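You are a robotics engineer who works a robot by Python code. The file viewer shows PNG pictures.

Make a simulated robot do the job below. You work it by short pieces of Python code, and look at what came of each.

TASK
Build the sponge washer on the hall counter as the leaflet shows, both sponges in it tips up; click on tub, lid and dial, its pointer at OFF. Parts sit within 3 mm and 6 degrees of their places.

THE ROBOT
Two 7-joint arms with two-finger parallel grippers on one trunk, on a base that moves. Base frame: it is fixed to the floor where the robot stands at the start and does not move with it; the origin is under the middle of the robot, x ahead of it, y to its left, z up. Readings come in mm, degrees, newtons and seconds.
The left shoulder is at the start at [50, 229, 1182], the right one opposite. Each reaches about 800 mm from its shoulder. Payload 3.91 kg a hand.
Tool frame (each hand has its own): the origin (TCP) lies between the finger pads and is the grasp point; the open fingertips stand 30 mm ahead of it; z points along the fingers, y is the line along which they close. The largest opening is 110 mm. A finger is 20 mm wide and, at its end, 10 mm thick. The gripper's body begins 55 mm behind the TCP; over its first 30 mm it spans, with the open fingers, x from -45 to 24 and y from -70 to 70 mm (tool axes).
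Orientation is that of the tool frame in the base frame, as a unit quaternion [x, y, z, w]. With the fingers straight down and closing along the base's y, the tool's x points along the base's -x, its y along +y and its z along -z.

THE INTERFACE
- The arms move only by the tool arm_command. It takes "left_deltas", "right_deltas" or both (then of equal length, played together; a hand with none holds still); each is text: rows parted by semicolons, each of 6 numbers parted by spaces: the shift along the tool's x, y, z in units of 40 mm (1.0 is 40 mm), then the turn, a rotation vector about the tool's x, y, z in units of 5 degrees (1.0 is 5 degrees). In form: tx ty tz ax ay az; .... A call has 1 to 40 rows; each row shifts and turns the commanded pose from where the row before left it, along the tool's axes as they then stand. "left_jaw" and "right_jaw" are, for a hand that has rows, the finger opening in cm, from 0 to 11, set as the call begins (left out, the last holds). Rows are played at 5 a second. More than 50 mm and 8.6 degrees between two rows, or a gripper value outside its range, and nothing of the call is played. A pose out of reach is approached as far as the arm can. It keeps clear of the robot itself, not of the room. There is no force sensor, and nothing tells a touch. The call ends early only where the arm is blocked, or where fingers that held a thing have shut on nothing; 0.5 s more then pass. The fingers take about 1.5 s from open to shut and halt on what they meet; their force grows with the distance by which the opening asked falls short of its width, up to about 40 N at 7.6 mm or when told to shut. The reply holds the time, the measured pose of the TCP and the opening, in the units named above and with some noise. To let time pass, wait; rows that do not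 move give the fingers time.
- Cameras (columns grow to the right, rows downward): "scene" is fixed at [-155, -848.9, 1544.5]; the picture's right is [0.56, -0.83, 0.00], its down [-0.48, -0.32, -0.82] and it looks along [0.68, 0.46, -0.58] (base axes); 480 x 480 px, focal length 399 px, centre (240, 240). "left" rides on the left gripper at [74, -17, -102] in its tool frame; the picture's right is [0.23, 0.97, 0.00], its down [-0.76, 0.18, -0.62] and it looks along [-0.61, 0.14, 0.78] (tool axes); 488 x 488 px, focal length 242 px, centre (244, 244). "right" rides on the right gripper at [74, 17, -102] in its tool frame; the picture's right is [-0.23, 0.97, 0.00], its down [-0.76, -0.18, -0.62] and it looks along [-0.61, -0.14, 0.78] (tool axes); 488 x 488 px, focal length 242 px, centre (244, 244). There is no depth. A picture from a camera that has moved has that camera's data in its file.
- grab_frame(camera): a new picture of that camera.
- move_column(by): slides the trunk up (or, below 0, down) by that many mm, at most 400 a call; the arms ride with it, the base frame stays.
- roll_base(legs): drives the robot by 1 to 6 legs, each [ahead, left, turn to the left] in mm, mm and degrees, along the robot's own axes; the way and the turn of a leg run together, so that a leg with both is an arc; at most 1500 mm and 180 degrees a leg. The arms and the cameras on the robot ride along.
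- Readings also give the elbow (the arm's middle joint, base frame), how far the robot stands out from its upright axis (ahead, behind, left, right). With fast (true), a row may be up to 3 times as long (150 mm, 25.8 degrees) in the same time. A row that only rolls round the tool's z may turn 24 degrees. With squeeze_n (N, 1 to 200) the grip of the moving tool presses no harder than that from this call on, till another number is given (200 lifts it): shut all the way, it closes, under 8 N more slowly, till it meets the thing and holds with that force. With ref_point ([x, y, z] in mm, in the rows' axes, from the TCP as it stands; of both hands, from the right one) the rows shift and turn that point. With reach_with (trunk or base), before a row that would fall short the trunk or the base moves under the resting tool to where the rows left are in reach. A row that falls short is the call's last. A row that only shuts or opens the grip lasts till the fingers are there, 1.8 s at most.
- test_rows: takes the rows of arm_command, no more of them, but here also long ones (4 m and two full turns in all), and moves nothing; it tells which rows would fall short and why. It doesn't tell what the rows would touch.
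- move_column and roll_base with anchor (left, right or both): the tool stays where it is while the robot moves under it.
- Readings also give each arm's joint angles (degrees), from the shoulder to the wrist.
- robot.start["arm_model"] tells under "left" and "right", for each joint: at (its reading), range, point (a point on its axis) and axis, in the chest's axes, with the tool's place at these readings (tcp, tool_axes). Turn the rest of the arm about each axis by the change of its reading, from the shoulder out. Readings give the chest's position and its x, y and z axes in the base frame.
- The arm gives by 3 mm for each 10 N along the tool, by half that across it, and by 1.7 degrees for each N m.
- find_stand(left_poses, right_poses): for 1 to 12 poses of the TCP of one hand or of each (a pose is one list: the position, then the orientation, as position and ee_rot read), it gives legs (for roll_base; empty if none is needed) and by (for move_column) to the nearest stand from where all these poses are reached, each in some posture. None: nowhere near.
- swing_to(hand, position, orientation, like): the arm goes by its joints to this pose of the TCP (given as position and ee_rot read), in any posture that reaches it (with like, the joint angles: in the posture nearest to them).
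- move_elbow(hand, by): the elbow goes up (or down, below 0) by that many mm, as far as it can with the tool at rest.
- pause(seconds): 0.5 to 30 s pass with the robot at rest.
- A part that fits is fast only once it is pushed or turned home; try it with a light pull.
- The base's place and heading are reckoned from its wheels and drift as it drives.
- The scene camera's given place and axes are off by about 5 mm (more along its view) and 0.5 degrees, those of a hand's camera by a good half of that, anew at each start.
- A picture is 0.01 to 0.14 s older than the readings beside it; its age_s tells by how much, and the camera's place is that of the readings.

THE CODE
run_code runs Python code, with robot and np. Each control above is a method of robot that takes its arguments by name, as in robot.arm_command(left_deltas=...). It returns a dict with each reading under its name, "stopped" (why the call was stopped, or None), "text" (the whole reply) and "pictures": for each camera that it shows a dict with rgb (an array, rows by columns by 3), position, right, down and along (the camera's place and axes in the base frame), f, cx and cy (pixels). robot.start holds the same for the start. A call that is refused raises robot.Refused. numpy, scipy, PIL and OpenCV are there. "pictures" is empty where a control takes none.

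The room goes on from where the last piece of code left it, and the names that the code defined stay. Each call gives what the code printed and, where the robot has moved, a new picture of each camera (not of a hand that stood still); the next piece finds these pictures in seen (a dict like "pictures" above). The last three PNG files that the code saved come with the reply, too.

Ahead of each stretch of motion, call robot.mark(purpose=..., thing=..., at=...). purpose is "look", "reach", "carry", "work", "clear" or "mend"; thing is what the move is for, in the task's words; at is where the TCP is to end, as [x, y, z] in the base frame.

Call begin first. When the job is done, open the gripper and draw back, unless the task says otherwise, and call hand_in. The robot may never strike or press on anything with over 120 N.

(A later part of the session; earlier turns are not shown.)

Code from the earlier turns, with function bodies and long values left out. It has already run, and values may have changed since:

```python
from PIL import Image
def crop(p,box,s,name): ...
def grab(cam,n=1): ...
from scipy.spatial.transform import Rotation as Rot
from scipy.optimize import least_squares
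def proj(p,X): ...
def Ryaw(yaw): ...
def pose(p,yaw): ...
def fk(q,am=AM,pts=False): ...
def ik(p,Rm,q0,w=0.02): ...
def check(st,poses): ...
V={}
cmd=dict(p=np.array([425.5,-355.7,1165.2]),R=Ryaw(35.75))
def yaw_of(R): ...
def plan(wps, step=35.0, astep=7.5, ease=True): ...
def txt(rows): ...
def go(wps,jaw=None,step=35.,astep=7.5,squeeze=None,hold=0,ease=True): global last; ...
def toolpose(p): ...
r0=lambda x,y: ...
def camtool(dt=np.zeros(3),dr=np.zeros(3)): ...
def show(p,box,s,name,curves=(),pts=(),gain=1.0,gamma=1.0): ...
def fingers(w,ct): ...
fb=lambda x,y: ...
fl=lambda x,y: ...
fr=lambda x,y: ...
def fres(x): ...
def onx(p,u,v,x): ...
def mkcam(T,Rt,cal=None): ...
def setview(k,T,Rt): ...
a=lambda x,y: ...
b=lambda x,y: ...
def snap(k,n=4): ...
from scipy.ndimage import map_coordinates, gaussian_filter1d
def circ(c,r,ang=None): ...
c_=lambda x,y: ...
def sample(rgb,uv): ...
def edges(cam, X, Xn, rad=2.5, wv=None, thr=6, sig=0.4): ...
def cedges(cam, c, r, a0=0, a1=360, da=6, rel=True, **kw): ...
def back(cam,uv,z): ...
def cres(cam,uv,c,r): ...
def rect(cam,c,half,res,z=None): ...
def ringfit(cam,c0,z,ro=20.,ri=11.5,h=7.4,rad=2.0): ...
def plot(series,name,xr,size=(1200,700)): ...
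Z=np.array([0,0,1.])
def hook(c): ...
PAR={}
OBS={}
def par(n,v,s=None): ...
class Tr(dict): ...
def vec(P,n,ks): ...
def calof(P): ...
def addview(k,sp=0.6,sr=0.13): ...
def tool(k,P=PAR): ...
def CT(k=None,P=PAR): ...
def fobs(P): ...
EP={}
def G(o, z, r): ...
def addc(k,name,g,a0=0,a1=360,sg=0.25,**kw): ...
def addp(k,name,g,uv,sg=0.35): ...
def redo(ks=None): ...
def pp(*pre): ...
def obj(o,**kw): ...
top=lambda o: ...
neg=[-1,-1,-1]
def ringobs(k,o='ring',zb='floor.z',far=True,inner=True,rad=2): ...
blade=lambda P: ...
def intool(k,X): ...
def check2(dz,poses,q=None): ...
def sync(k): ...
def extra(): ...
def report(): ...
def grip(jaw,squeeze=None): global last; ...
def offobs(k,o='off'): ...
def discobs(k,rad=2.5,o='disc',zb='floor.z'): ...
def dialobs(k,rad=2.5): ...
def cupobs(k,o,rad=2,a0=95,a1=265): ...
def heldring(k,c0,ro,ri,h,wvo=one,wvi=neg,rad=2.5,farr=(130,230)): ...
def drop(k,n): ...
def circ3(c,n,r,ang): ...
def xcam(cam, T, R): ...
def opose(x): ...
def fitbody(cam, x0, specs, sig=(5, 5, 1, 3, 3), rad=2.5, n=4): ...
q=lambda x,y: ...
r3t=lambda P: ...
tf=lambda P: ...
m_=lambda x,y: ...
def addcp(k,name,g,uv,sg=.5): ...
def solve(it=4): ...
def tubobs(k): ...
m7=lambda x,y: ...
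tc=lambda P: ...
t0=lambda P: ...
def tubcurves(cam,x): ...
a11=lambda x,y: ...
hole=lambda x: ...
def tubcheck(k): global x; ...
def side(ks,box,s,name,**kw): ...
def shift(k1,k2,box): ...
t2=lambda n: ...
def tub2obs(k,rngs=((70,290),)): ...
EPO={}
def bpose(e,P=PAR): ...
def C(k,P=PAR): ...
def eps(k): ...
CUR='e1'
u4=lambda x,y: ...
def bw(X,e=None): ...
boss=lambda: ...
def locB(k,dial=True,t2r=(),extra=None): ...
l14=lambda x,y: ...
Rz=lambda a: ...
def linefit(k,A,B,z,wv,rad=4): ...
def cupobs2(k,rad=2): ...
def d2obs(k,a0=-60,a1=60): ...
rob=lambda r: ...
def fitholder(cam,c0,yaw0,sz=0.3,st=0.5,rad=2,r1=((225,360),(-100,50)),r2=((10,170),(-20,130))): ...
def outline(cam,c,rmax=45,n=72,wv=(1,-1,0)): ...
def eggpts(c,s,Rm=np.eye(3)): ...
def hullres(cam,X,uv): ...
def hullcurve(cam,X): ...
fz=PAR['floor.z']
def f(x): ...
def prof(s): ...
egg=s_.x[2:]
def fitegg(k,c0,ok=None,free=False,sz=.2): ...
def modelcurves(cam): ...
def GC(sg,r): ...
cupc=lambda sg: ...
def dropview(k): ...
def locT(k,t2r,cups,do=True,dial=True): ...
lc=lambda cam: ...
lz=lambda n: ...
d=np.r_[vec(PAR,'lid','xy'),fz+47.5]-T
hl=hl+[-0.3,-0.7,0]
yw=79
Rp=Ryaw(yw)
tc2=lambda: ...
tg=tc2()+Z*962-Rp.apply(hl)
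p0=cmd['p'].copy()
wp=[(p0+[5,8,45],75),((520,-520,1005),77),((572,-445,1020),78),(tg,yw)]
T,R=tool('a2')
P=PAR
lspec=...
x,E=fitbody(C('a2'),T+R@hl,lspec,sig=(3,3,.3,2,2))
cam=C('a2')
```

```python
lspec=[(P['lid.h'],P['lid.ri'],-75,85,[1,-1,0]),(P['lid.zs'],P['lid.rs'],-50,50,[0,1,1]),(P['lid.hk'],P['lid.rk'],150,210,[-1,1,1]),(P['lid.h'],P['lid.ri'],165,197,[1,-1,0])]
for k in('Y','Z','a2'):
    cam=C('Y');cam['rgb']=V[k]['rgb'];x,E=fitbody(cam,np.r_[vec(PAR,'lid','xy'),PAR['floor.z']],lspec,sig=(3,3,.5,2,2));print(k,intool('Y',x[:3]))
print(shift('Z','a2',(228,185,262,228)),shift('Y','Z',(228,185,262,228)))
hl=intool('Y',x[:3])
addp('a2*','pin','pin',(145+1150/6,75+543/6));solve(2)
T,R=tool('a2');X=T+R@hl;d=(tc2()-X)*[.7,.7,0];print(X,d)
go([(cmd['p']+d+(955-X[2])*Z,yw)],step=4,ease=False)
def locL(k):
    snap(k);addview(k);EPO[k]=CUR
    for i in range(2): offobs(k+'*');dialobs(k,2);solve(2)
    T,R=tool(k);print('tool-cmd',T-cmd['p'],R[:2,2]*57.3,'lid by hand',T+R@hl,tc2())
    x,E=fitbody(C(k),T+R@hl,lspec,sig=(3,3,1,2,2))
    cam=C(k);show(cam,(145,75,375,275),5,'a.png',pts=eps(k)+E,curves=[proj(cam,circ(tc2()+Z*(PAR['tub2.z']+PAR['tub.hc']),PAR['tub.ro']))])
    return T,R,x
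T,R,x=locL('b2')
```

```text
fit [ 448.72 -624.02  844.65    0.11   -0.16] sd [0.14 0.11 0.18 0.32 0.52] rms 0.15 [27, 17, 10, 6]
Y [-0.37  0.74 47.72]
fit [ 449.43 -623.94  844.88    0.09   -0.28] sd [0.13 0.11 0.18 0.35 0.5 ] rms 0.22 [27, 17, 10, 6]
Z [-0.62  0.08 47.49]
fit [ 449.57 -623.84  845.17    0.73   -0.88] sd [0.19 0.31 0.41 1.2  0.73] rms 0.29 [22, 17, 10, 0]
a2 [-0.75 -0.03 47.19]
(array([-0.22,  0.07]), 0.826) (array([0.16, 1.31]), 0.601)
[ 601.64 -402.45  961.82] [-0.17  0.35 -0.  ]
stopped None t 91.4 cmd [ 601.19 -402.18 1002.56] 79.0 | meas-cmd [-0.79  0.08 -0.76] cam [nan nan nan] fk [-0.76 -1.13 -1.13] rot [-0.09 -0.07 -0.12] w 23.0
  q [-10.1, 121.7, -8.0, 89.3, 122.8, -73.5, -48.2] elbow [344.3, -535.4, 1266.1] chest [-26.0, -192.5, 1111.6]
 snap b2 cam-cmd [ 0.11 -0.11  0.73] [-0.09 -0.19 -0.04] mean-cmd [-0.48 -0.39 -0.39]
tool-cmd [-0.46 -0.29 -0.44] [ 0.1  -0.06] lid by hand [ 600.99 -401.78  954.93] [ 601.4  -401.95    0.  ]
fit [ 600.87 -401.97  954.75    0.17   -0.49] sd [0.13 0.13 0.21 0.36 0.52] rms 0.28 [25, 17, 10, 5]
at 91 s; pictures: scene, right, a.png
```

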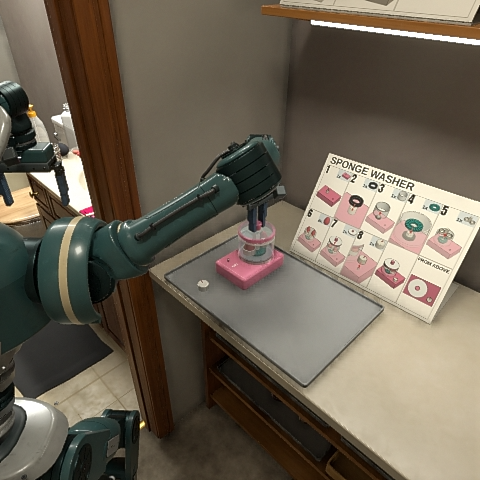

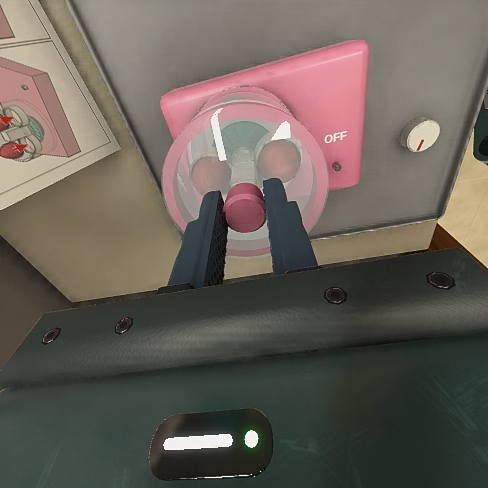

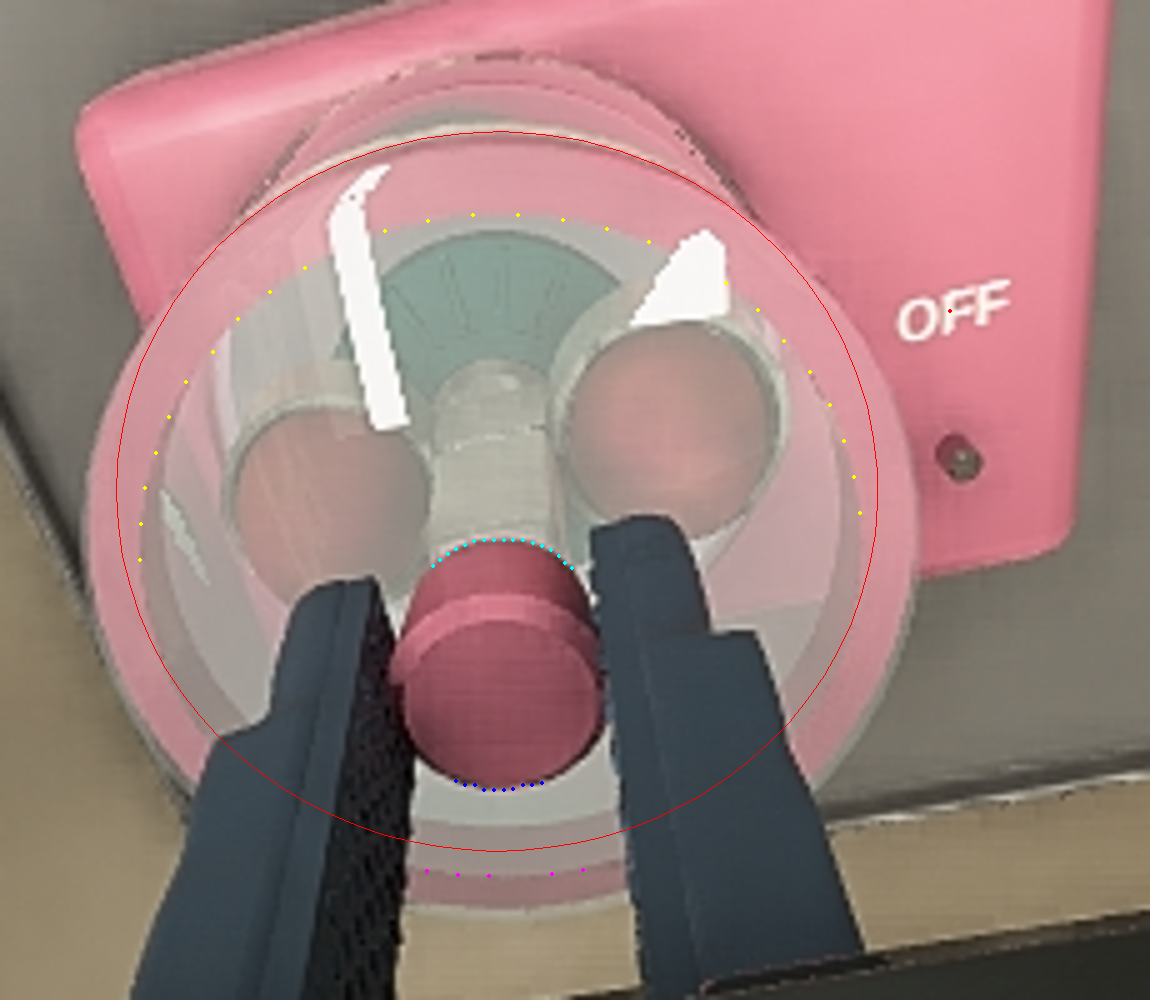

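```python
p0=cmd['p'].copy()+[0.35,-0.05,0]
go([(p0-1.2*Z,yw),(p0-9.5*Z,yw)],step=3,ease=False)
T,R,x=locL('c2')
```

```text
stopped None t 92.4 cmd [ 601.54 -402.23  993.06] 79.0 | meas-cmd [-0.24 -0.07  2.94] cam [nan nan nan] fk [-0.92 -1.04  2.52] rot [-0.1  -0.23 -0.12] w 23.0
  q [-10.8, 121.3, -7.9, 89.5, 122.2, -72.8, -48.0] elbow [342.8, -535.4, 1261.0] chest [-26.4, -192.4, 1111.7]
 snap c2 cam-cmd [-0.45  0.07  3.29] [-0.16 -0.08  0.05] mean-cmd [-0.54 -0.35  2.91]
tool-cmd [-0.39 -0.52  2.88] [ 0.12 -0.1 ] lid by hand [ 601.43 -402.09  948.75] [ 601.4  -401.94    0.  ]
fit [ 601.3  -402.34  948.59    0.08   -0.4 ] sd [0.13 0.13 0.21 0.38 0.54] rms 0.29 [25, 17, 10, 5]
at 92 s; pictures: scene, right, a.png
```

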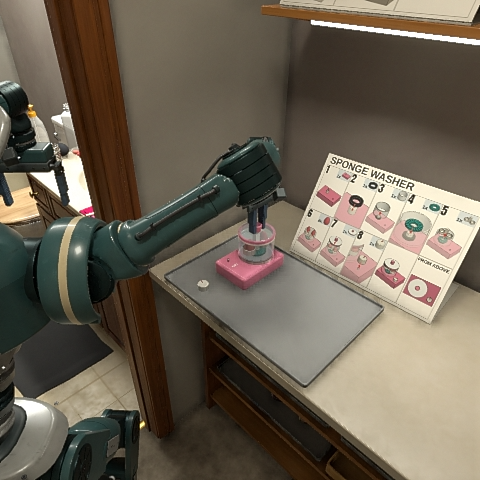

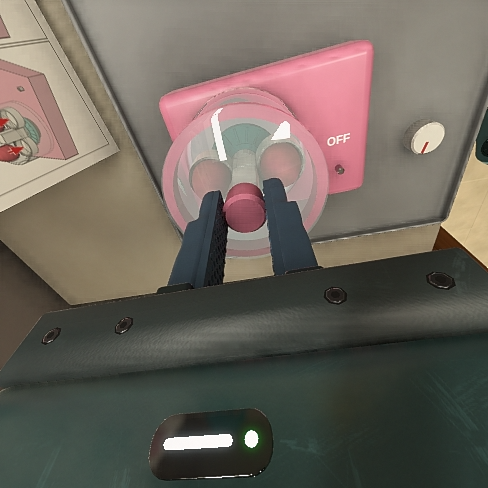

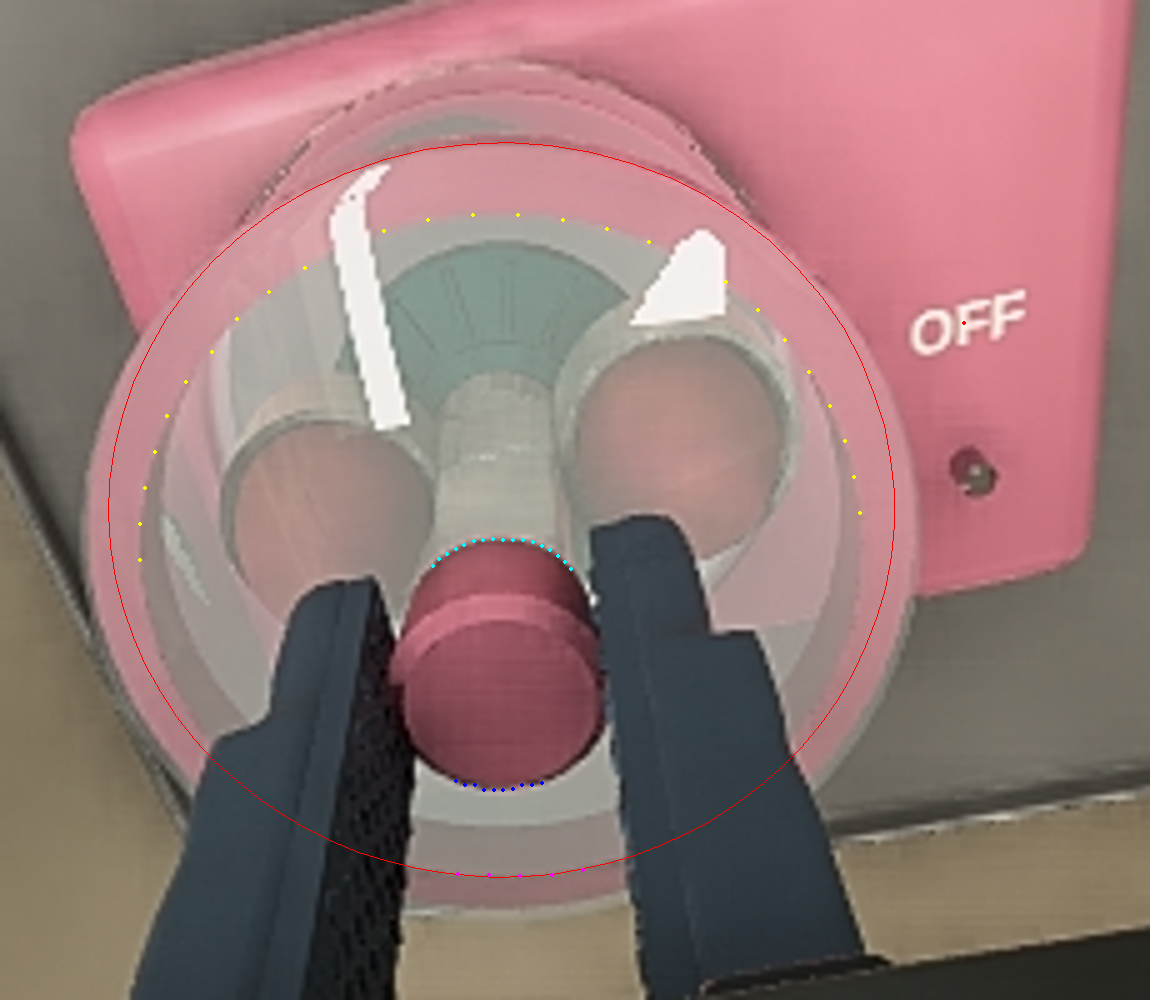

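```python
pl_=cmd['p'].copy()
robot.mark(purpose="work",thing="lid",at=[float(v) for v in pl_+2*Z])
go([(pl_-7*Z,yw)],step=2.5,ease=False,hold=1)
T,R,x=locL('d2')
for n,b_ in dict(off=(324,128,354,150),pin=(331,160,349,179),dial=(400,117,450,160),corner=(153,88,175,110),knob=(228,185,262,228)).items(): print(n,shift('b2','c2',b_),shift('c2','d2',b_))
```

```text
stopped None t 93.3 cmd [ 601.54 -402.23  986.06] 79.0 | meas-cmd [ 0.16 -0.47  7.94] cam [nan nan nan] fk [ 0.15 -0.48  9.28] rot [-0.21 -0.47 -0.12] w 23.0
  q [-11.1, 121.1, -7.7, 89.5, 121.9, -72.4, -47.8] elbow [344.0, -537.2, 1263.9] chest [-26.7, -192.4, 1112.5]
 snap d2 cam-cmd [-0.55  0.1   7.65] [-0.25 -0.42  0.05] mean-cmd [-0.08 -0.29  8.29]
tool-cmd [-0.29  0.01  8.2 ] [ 0.33 -0.16] lid by hand [ 601.7  -401.62  947.07] [ 601.4  -401.96    0.  ]
fit [ 601.54 -401.79  946.98    0.21   -0.63] sd [0.16 0.12 0.21 0.34 0.6 ] rms 0.28 [24, 17, 10, 2]
off (array([2.94, 2.42]), 0.982) (array([ 1.3 , -0.22]), 0.988)
pin (array([3.04, 2.72]), 0.986) (array([1.07, 0.2 ]), 0.986)
dial (array([4.59, 2.05]), 0.992) (array([2.  , 0.18]), 0.991)
corner (array([-0.97,  1.59]), 0.996) (array([ 0.14, -0.81]), 0.998)
knob (array([-0.1 , -0.12]), 0.978) (array([ 0.02, -0.01]), 0.99)
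at 93 s; pictures: scene, a.png
```

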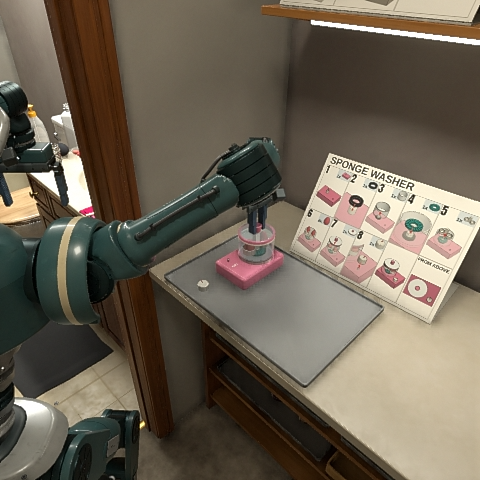

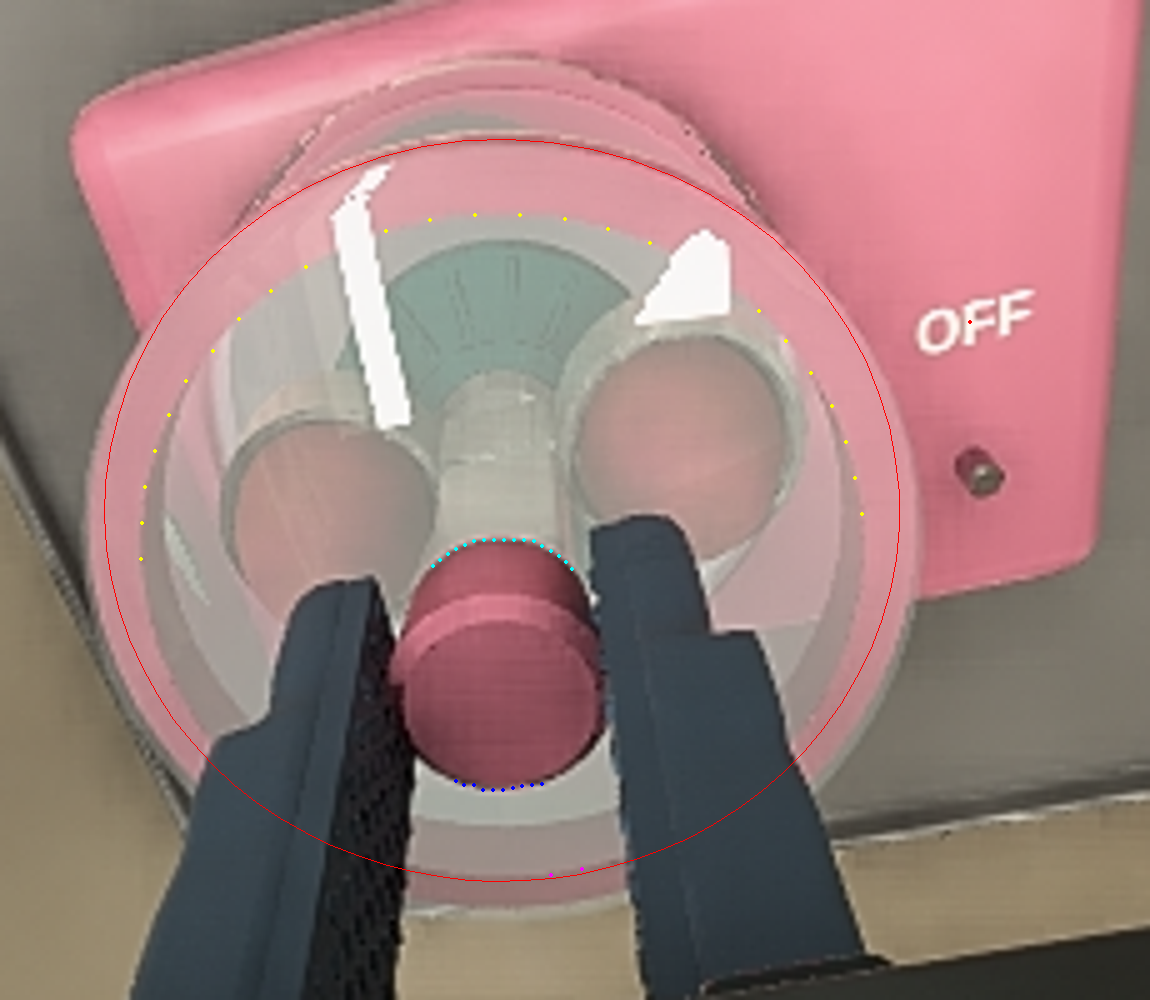

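```python
pp_=cmd['p'].copy();pp_[2]=997.0
go([(pp_,yw)],step=4,ease=False)
snap('e2')
for n,b_ in dict(off=(324,128,354,150),pin=(331,160,349,179),dial=(400,117,450,160),corner=(153,88,175,110),knob=(228,185,262,228)).items(): print(n,shift('d2','e2',b_))
```

```text
stopped None t 94.1 cmd [ 601.54 -402.23  997.  ] 79.0 | meas-cmd [ 0.26 -0.47 -3.  ] cam [nan nan nan] fk [ 1.05  0.59 -2.66] rot [-0.12 -0.4  -0.12] w 23.0
  q [-10.5, 121.1, -7.9, 89.8, 121.8, -72.7, -47.6] elbow [338.8, -538.1, 1263.9] chest [-24.2, -191.4, 1111.0]
 snap e2 cam-cmd [-0.4   0.09 -3.17] [-0.2  -0.33  0.05] mean-cmd [ 0.3   0.07 -2.94]
off (array([-0.17, -0.06]), 0.997)
pin (array([-0.09, -0.07]), 0.989)
dial (array([-0.24, -0.25]), 0.998)
corner (array([-0.24, -0.01]), 0.999)
knob (array([-0.08, -0.02]), 0.991)
at 94 s; pictures: scene
```

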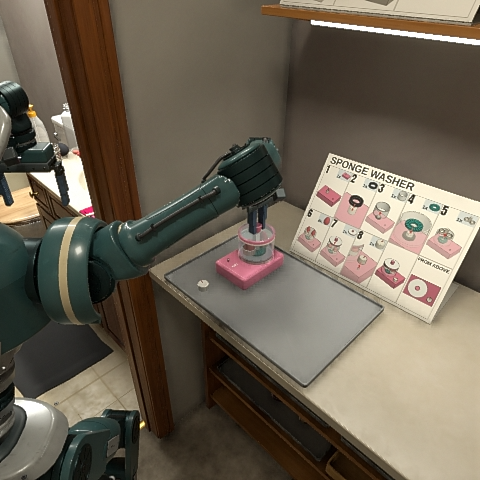

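```python
def pointer(cam,c,res=.1):
    g=np.arange(-14,14.01,res);X=np.array(c)+g[:,None,None]*np.array([1,0,0])+g[None,:,None]*np.array([0,1,0])
    I=sample(cam['rgb'],proj(cam,X));rr=np.hypot(g[:,None],g[None]);red=(I[...,0]-I[...,1])/(I[...,0]+I[...,1]+1)
    m=(red>0.5*red[rr<11].max())&(rr<12.5);Q=X[m][:,:2]-np.array(c)[:2];cm=Q.mean(0);u_,s,vt=np.linalg.svd(Q-cm,full_matrices=False);d=vt[0]*np.sign(vt[0]@cm)
    return np.degrees(np.arctan2(cm[1],cm[0])),np.degrees(np.arctan2(d[1],d[0])),np.linalg.norm(cm)
pp('dial','pin','off')
for k in ['v','w','b','x','p','a2','M','P']:
    print(k,np.round(pointer(C(k),np.r_[vec(PAR,'dial','xy'),fz+15.5]),1),np.round(pointer(C(k),np.r_[vec(PAR,'dial','xy'),fz+16.5]),1))
# OFF box centre
cam=C('b');c=vec(PAR,'pin','xyz');c[2]=PAR['off.z'];Ub=Rz(-11.4)[:,0];Wb=Rz(-11.4)[:,1]
gu=np.arange(-14,14,.05);X=c+gu[:,None,None]*Ub+np.arange(-30,-19,.2)[None,:,None]*Wb
I=sample(cam['rgb'],proj(cam,X))[...,1].max(1);m=gu[I>(I.max()+I.min())/2];print('OFF spans',m.min(),m.max())
ims=[]
for k in ['b','i','k','s','H*','a2*','P*','W*']:
    cam=C(k);q_=proj(cam,c+3*Z).astype(int)
    ims.append(show(cam,(q_[0]-12,q_[1]-12,q_[0]+12,q_[1]+12),15,'tmp.jpg',curves=[proj(cam,circ(c,3)),proj(cam,circ(c+6*Z,3))]))
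A=[np.array(i) for i in ims];Image.fromarray(np.vstack([np.hstack(A[:4]),np.hstack(A[4:])])).save('a.png')
show(C('w'),(270,10,365,120),9,'b.png',curves=[proj(C('w'),circ(*G('dial',top('dial'),'dial.r')(PAR)))])
```

```text
dial x=445.89(0.21) y=-339.02(0.24) h=14.41(0.17) r=13.98(0.02)
pin x=529.88(0.19) y=-358.95(0.32) z=893.25(0.68)
off x=526.07(0.16) y=-383.33(0.22) z=887.23(0.50)
v [64.  62.6  7. ] [62.6 62.6  7.1]
w [64.5 62.6  7. ] [62.7 62.6  7. ]
b [66.7 63.   6.9] [63.1 63.1  6.9]
x [67.1 63.1  7.4] [60.9 63.1  7. ]
p [67.4 62.9  7.4] [62.  62.9  7.1]
a2 [67.2 62.8  7.6] [61.9 62.9  7.3]
M [68.  61.5  7.6] [61.2 61.4  7.6]
P [67.7 59.7  7.6] [60.6 59.6  7.6]
OFF spans -8.599999999999923 9.450000000000333
at 94 s; pictures: a.png, b.png
```

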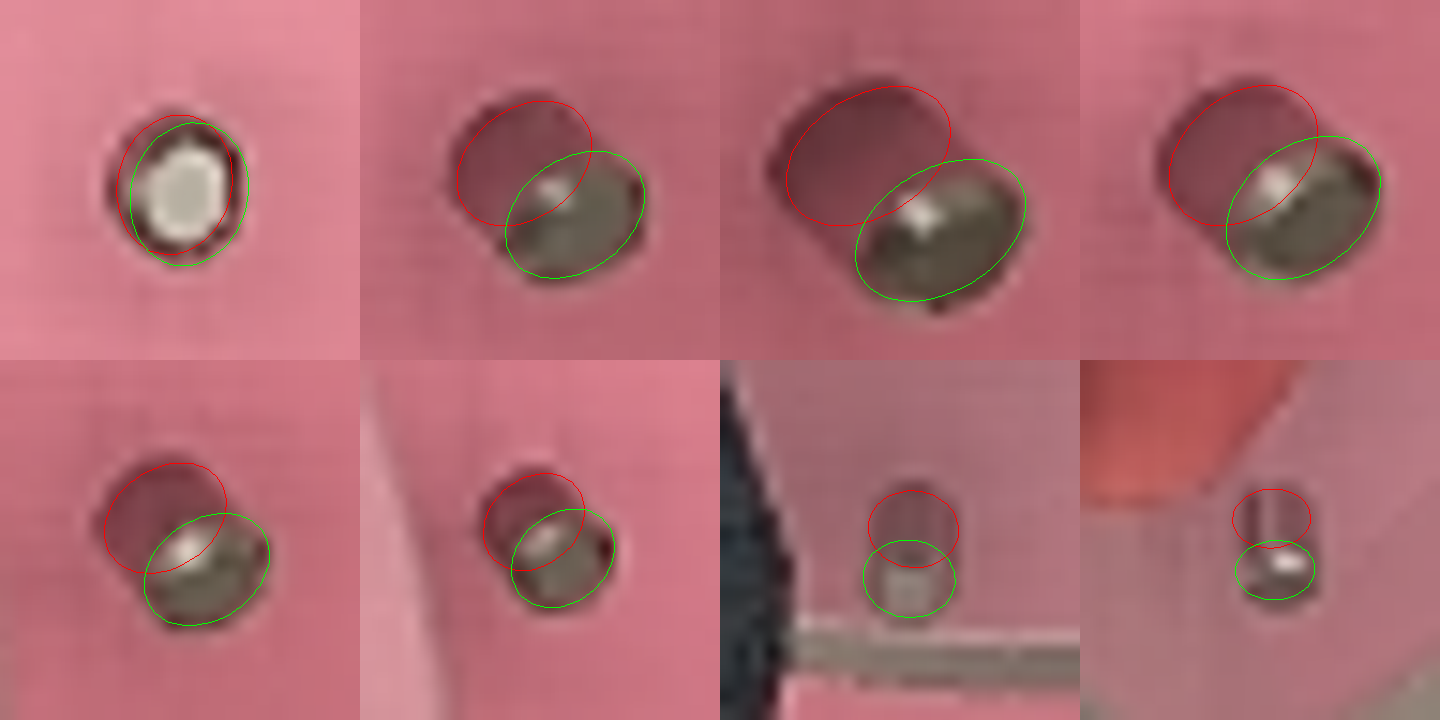

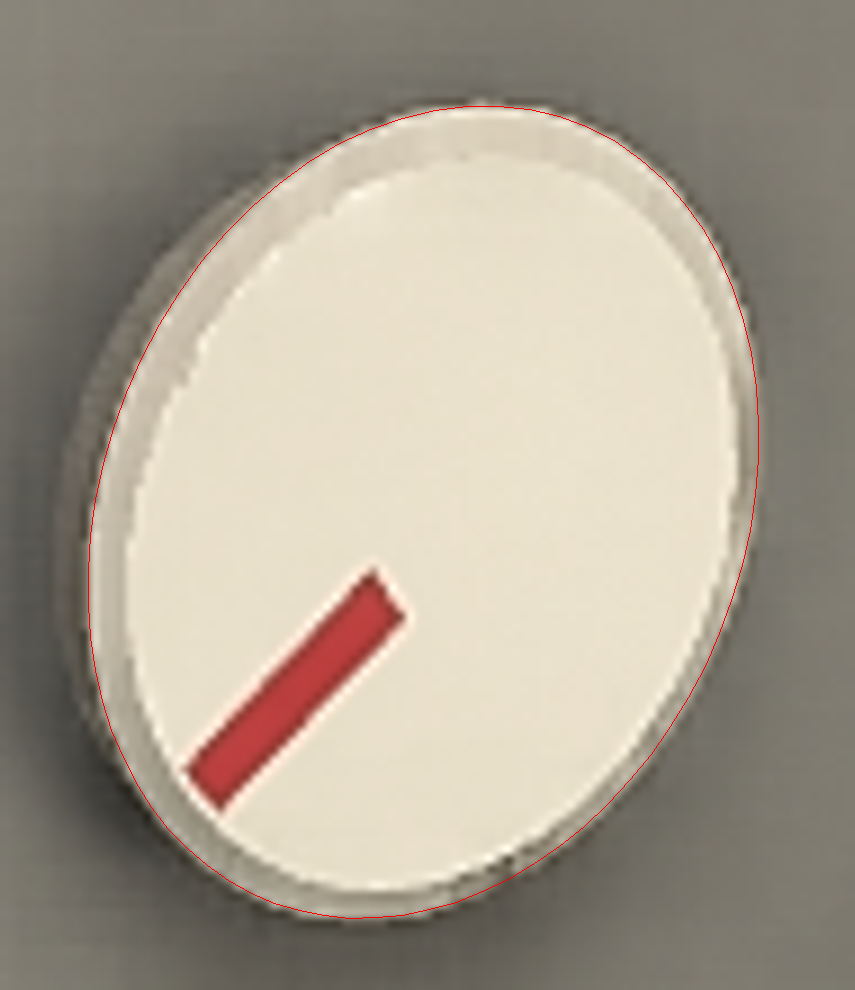

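```python
def pinpts(y):
    a_=np.arange(0,360,8);return np.vstack([circ([y[0],y[1],y[2]],y[5],a_),circ([y[0],y[1],y[3]],y[5],a_),circ([y[0],y[1],y[4]],y[5]-1,a_)])
def siledges(cam,X,rad=2,n=40,wv=(1,0,0)):
    Q=hullcurve(cam,X);dl=np.r_[0,np.cumsum(np.linalg.norm(np.diff(Q,axis=0),axis=1))];t=np.linspace(0,dl[-1],n+1)[:-1]
    Pp=np.c_[np.interp(t,dl,Q[:,0]),np.interp(t,dl,Q[:,1])];Tg=np.roll(Pp,-1,0)-np.roll(Pp,1,0);N=np.c_[Tg[:,1],-Tg[:,0]];N/=np.linalg.norm(N,axis=1)[:,None]
    ss=np.arange(-rad-1.5,rad+1.51,.1);I=sample(cam['rgb'],Pp[:,None]+ss[None,:,None]*N[:,None]);g=gaussian_filter1d(I@np.array(wv,float),4,axis=1,order=1)*10
    g[:,np.abs(ss)>rad]=-9;i=g.argmax(1);m=(g.max(1)>5)&(np.abs(ss[i])<rad-.1);return (Pp+ss[i][:,None]*N)[m]
y=np.array([530.1,-359,887,894,895,3]);ks=['b','i','j','k','q','s','H*','G*','I*','B*','a2*','P*','W*']
for it in range(2):
    PE={k:siledges(C(k),pinpts(y)) for k in ks}
    s_=least_squares(lambda y:np.concatenate([rob(hullres(C(k),pinpts(y),PE[k])/.3) for k in ks]+[[(y[4]-y[3]-1)*5]]),y);y=s_.x
print(y);piny=y.copy();print((np.r_[y[:2],0]-np.r_[vec(PAR,'boss','xy'),0])@Rz(-11.4))
pn=cmd['p'].copy();pn[2]=994.4
robot.mark(purpose="clear",thing="lid",at=[590,-398,1025])
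go([(pn,yw)],step=4,ease=False)
grip(40)
go([(pn+[0,0,30],yw)],step=14)
snap('f2');addview('f2')
dgp=np.r_[vec(PAR,'dial','xy'),fz+3+30]
robot.mark(purpose="reach",thing="dial",at=[float(v) for v in dgp])
go([((520,-370,1020),100),((455,-343,955),124),(dgp+[0.4,0,24],128)])
snap('g2');addview('g2');dialobs('g2',3);solve(2);dialobs('g2',2);solve(2)
print(intool('g2',np.r_[vec(PAR,'dial','xy'),PAR['floor.z']]))
show(C('g2'),(175,125,335,255),7,'a.png',pts=eps('g2'))
show(C('f2'),(145,65,375,265),5,'b.png')
```

```text
[ 530.18 -359.31  886.69  894.68  895.68    2.94]
[-77.04  28.15   0.  ]
stopped None t 94.6 cmd [ 601.54 -402.23  994.4 ] 79.0 | meas-cmd [ 0.26 -0.47 -0.4 ] cam [nan nan nan] fk [ 1.03  0.28 -0.4 ] rot [-0.12 -0.4  -0.12] w 23.0
  q [-10.7, 121.0, -7.8, 89.7, 121.7, -72.7, -47.6] elbow [342.4, -538.5, 1263.4] chest [-24.6, -191.3, 1111.3]
stopped None t 95.4 cmd [ 601.54 -402.23  994.4 ] 79.0 | meas-cmd [ 0.86 -0.67 -0.3 ] cam [nan nan nan] fk [ 2.28  0.59 -0.29] rot [-0.07  0.09 -0.2 ] w 40.2
  q [-11.2, 120.9, -7.3, 89.1, 122.1, -73.1, -48.0] elbow [344.3, -538.6, 1263.5] chest [-24.2, -191.4, 1111.3]
stopped None t 96.6 cmd [ 601.54 -402.23 1024.4 ] 79.0 | meas-cmd [0.26 0.23 0.2 ] cam [nan nan nan] fk [ 0.26  1.06 -1.1 ] rot [-0.07  0.09 -0.03] w 40.2
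  q [-9.2, 122.8, -6.9, 87.7, 124.2, -76.5, -49.1] elbow [340.9, -535.5, 1274.8] chest [-25.3, -190.5, 1112.8]
 snap f2 cam-cmd [0.3  1.01 0.09] [0.14 0.16 0.06] mean-cmd [ 0.28  0.77 -0.27]
stopped None t 98.8 cmd [ 446.29 -339.02  901.86] 128.0 | meas-cmd [ 0.51 -0.78 -0.66] cam [nan nan nan] fk [-0.  -1.3 -0. ] rot [-0.31 -0.11 -0.21] w 40.2
  q [2.9, 115.1, -22.0, 129.3, 99.2, -60.5, -60.7] elbow [323.9, -574.6, 1237.7] chest [-25.1, -193.0, 1111.7]
 snap g2 cam-cmd [-1.67 -0.36  0.11] [-0.1  -0.02 -0.2 ] mean-cmd [-0.38 -0.81 -0.18]
[-0.5  -1.11 57.27]
at 99 s; pictures: scene, right, a.png, b.png
```

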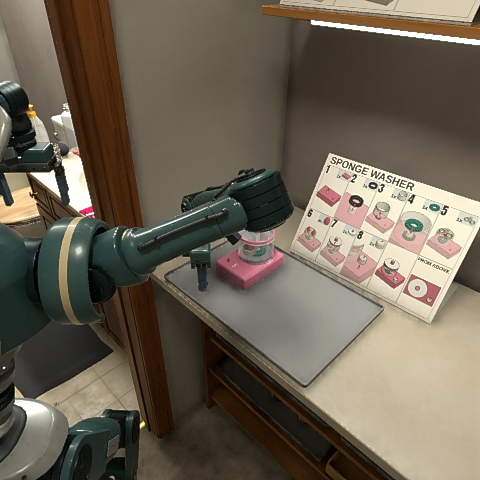

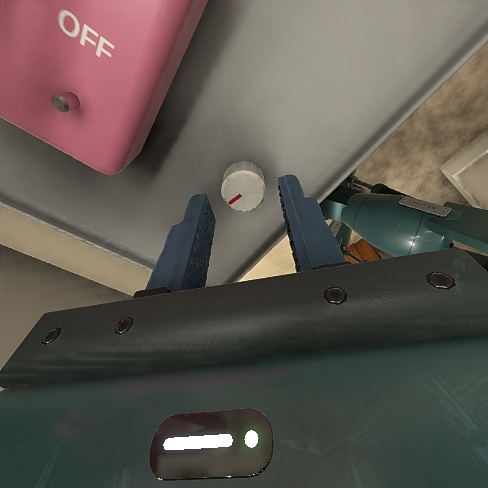

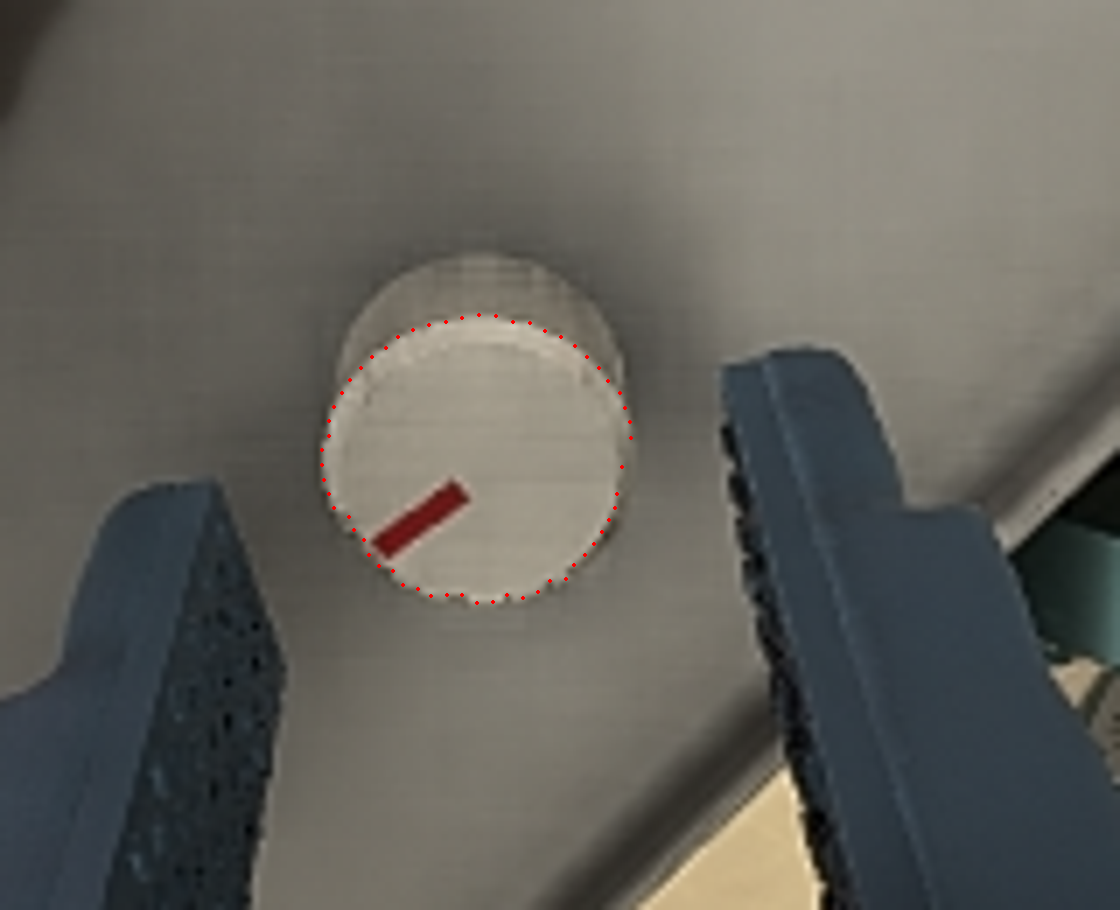

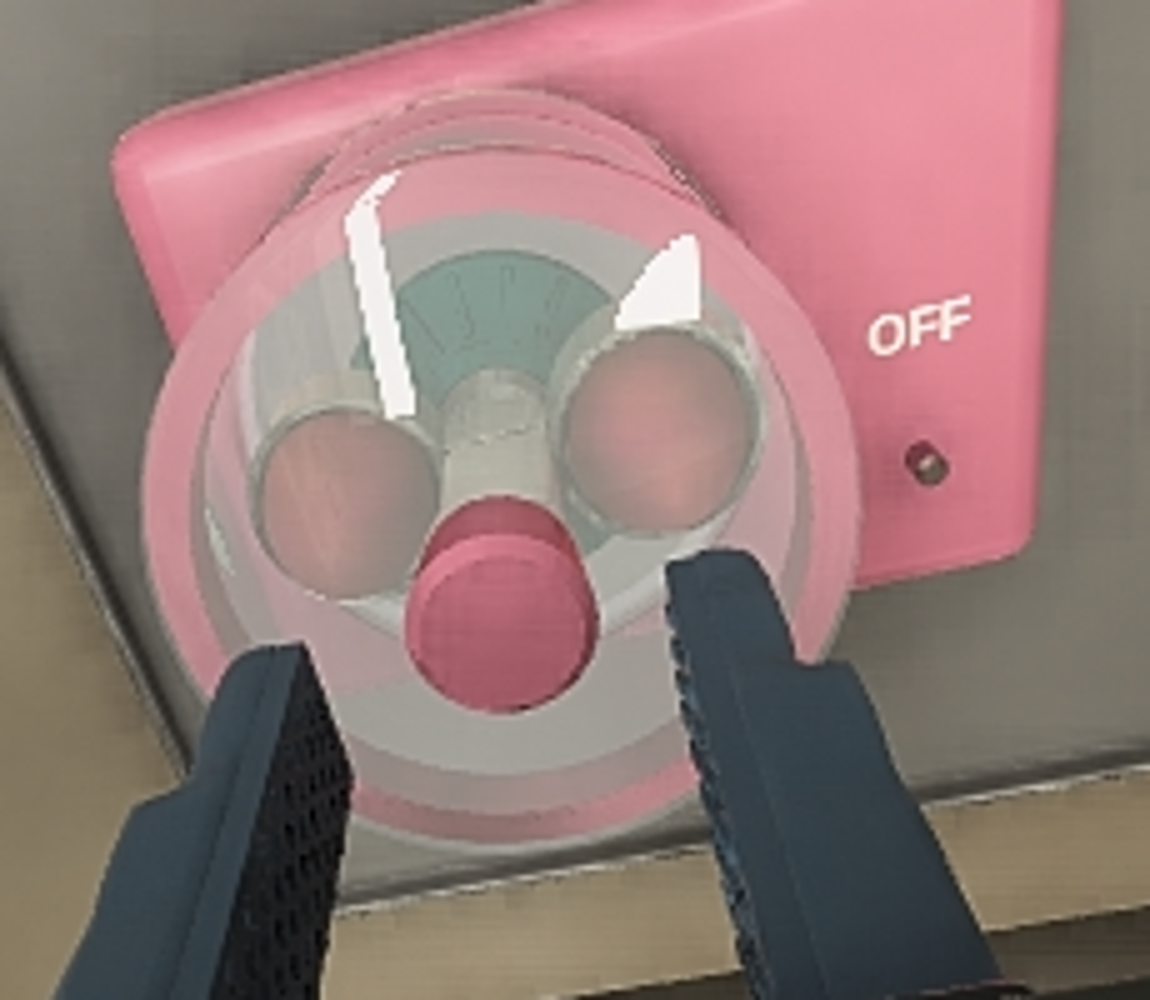

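```python
par('dial.ht',16,.3);par('dial.rt',12.6)
def dialobs2(k,rad=2):
    drop(k,'dial')
    addc(k,'dn',G('dial',top('dial'),'dial.r'),-80,80,wv=neg,rad=rad);addc(k,'db',G('dial','floor.z','dial.r'),-65,65,wv=neg,rad=rad)
    addc(k,'df',G('dial',lambda P:P['floor.z']+P['dial.ht'],'dial.rt'),160,260,wv=neg,rad=rad,sg=.5)
for i in range(2): dialobs2('g2');solve(2)
T,R=tool('g2');d=np.r_[vec(PAR,'dial','xy'),PAR['floor.z']+33.5]-T;print(d)
p0=cmd['p'].copy()
go([(p0+d*[.7,.7,0]-9*Z,128),(p0+d*[.7,.7,1],128)],step=9)
snap('h2');addview('h2')
obj('e2',x=(PAR['e1.x'],1.5),y=(PAR['e1.y'],1.5),t=(0,.5));CUR='e2'
obj('pin2',x=(piny[0],.08),y=(piny[1],.08))
def pinobs(k,rad=2):
    X=lambda P:pinpts(np.r_[P['pin2.x'],P['pin2.y'],piny[2:]])
    uv=siledges(C(k),X(PAR),rad);EP[(k,'pins')]=uv
    if len(uv)>3: OBS[(k,'pins')]=lambda P:hullres(C(k,P),X(P),uv)/.6
for k in('f2','g2','h2'): EPO[k]=CUR
for i in range(2):
    dialobs2('h2',3-i);dialobs('f2');offobs('f2*');offobs('g2*');pinobs('f2*');pinobs('g2*',3);pinobs('h2*',3);addc('f2*','d2',G('disc2','disc2.z','disc.ro'),-30,30,wv=[2,0,0],rad=2);solve(2)
pp('e1','e2','dial','floor','vh2')
hdl=intool('h2',np.r_[vec(PAR,'dial','xy'),PAR['floor.z']]);print(hdl)
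show(C('h2'),(175,135,335,265),7,'a.png',pts=eps('h2'))
if np.abs(hdl[:2]).max()<1.3:
    grip(0,30);snap('i2');show(V['i2'],(175,135,335,265),7,'b.png',pts=eps('h2'))
```

```text
[  0.62   0.61 -22.84]
stopped None t 99.9 cmd [ 446.72 -338.6   879.02] 128.0 | meas-cmd [ 1.28 -0.5  -0.92] cam [nan nan nan] fk [ 1.22 -0.93 -0.03] rot [-0.31 -0.11 -0.31] w 40.2
  q [-1.3, 111.9, -21.0, 128.4, 94.6, -59.6, -58.6] elbow [336.1, -570.2, 1220.5] chest [-25.1, -193.0, 1111.6]
 snap h2 cam-cmd [0.59 0.35 0.29] [-0.27 -0.14 -0.28] mean-cmd [ 1.03 -0.36 -0.22]
e1 x=1.14(0.11) y=-0.04(0.15) t=-0.03(0.09)
e2 x=1.13(0.21) y=0.19(0.26) t=0.07(0.16)
dial x=445.99(0.16) y=-338.99(0.17) h=14.63(0.13) r=13.97(0.02) ht=16.15(0.27) rt=12.86(0.18)
floor z=844.60(0.30)
vh2 x=-0.59(0.18) y=0.26(0.19) z=-0.13(0.26) a=0.05(0.12) b=0.03(0.12) c=0.00(0.10)
[-0.57  1.08 34.07]
stopped None t 100.9 cmd [ 446.72 -338.6   879.02] 128.0 | meas-cmd [ 1.28 -0.6  -0.92] cam [nan nan nan] fk [ 1.22 -0.93 -0.03] rot [-0.31 -0.11 -0.31] w 26.7
  q [-1.3, 111.9, -21.0, 128.4, 94.6, -59.6, -58.6] elbow [336.1, -570.2, 1220.5] chest [-25.1, -193.0, 1111.6]
 snap i2 cam-cmd [0.51 0.23 0.27] [-0.29 -0.13 -0.3 ] mean-cmd [ 1.   -0.43 -0.22]
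at 101 s; pictures: scene, right, a.png, b.png
```

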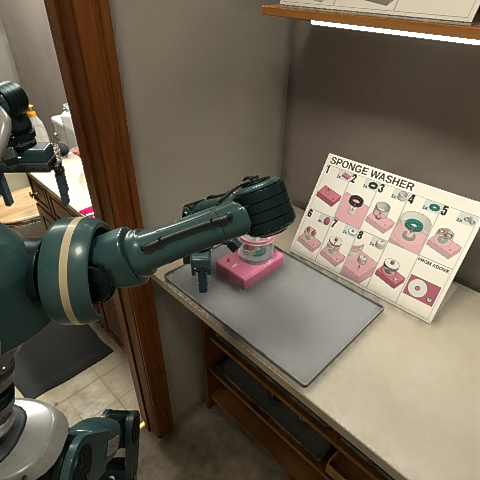

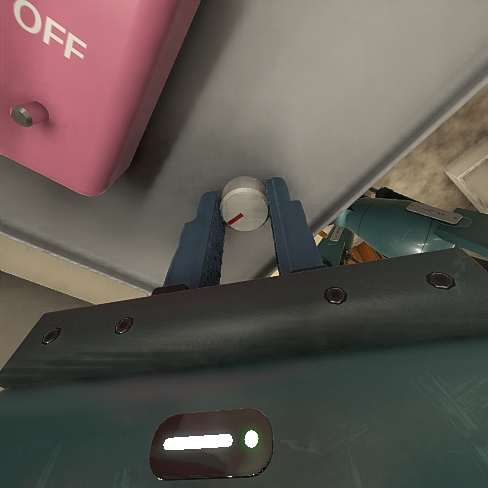

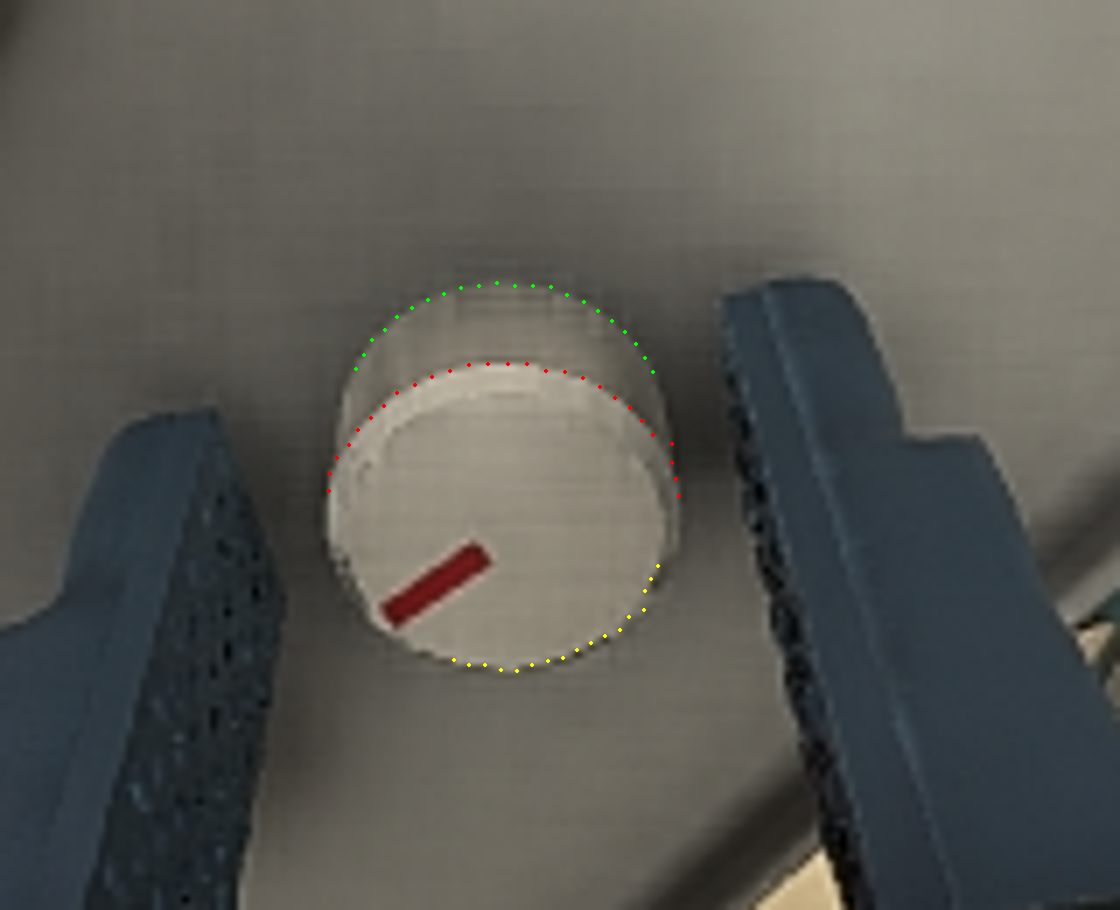

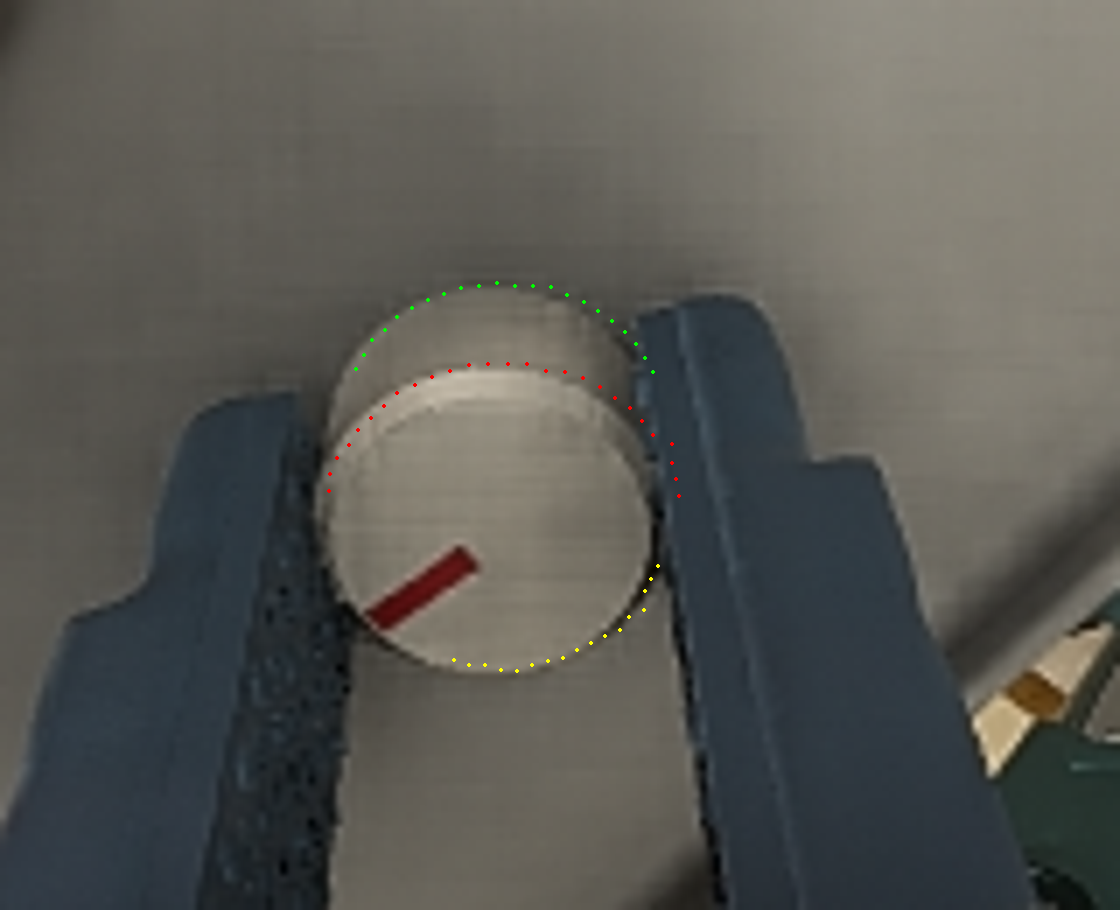

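```python
dlspec=[(P['dial.h'],P['dial.r'],-45,70,neg),(0,P['dial.r'],-45,65,neg),(P['dial.ht'],P['dial.rt'],150,235,neg)]
for k in('h2','i2'):
    cam=C('h2');cam['rgb']=V[k]['rgb'];x,E=fitbody(cam,np.r_[vec(PAR,'dial','xy'),PAR['floor.z']],dlspec,sig=(3,3,.1,.3,.3),rad=3);pa=pointer(cam,x[:3]+Z*16.4);print(k,intool('h2',x[:3]),pa)
hdl=intool('h2',x[:3]);dy=yaw_of(Rot.from_matrix(tool('h2')[1]))-pa[1]
pinw=lambda:bw(np.r_[vec(PAR,'pin2','xy'),0])
yw=-101.3+dy;Rp=Ryaw(yw);tg=pinw()+Z*940-Rp.apply(hdl);print(yw,tg)
p0=cmd['p'].copy()
wp=[(p0+[0,0,14],126),((452,-340,935),90),((480,-347,975),25),((512,-355,982),-20),(tg,yw)]
print(robot.test_rows(right_deltas=txt(plan(wp+[(tg-60*Z,yw)],astep=8.2)[0]))['text'])
robot.mark(purpose="carry",thing="dial",at=[float(v) for v in tg-53*Z])
go(wp,step=14,astep=8.2)
snap('j2');addview('j2');EPO['j2']=CUR
cam=C('j2*');show(cam,(150,110,350,300),6,'a.png',curves=[hullcurve(cam,pinpts(piny))],pts=[proj(cam,vec(PAR,'off','xyz'))])
```

```text
fit [ 446.03 -338.95  844.59   -0.11   -0.07] sd [0.09 0.09 0.1  0.28 0.27] rms 0.16 [20, 19, 15]
h2 [-0.58  1.02 34.08] (np.float64(64.21404123448252), np.float64(63.326339837359114), np.float64(7.043954281320326))
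fit [ 446.79 -338.15  844.61    0.      0.03] sd [0.08 0.1  0.1  0.25 0.26] rms 0.15 [20, 18, 15]
i2 [-0.75 -0.07 34.05] (np.float64(64.09528320053849), np.float64(63.47304722322589), np.float64(7.18324842447724))
-36.96633503884537 [ 530.73 -358.7   974.05]
every row is in reach
stopped None t 105.7 cmd [ 530.73 -358.7   974.05] -36.97 | meas-cmd [-0.03  0.2  -2.35] cam [nan nan nan] fk [-0.16 -0.06 -1.68] rot [-0.07  0.14 -0.23] w 26.7
  q [-6.4, 130.8, -16.2, 109.2, 126.3, -59.3, 77.9] elbow [320.9, -516.2, 1305.9] chest [-25.9, -192.0, 1111.0]
 snap j2 cam-cmd [ 1.29 -0.35 -1.32] [-0.2   0.09 -0.13] mean-cmd [ 0.37 -0.07 -1.78]
at 106 s; pictures: scene, right, a.png
```

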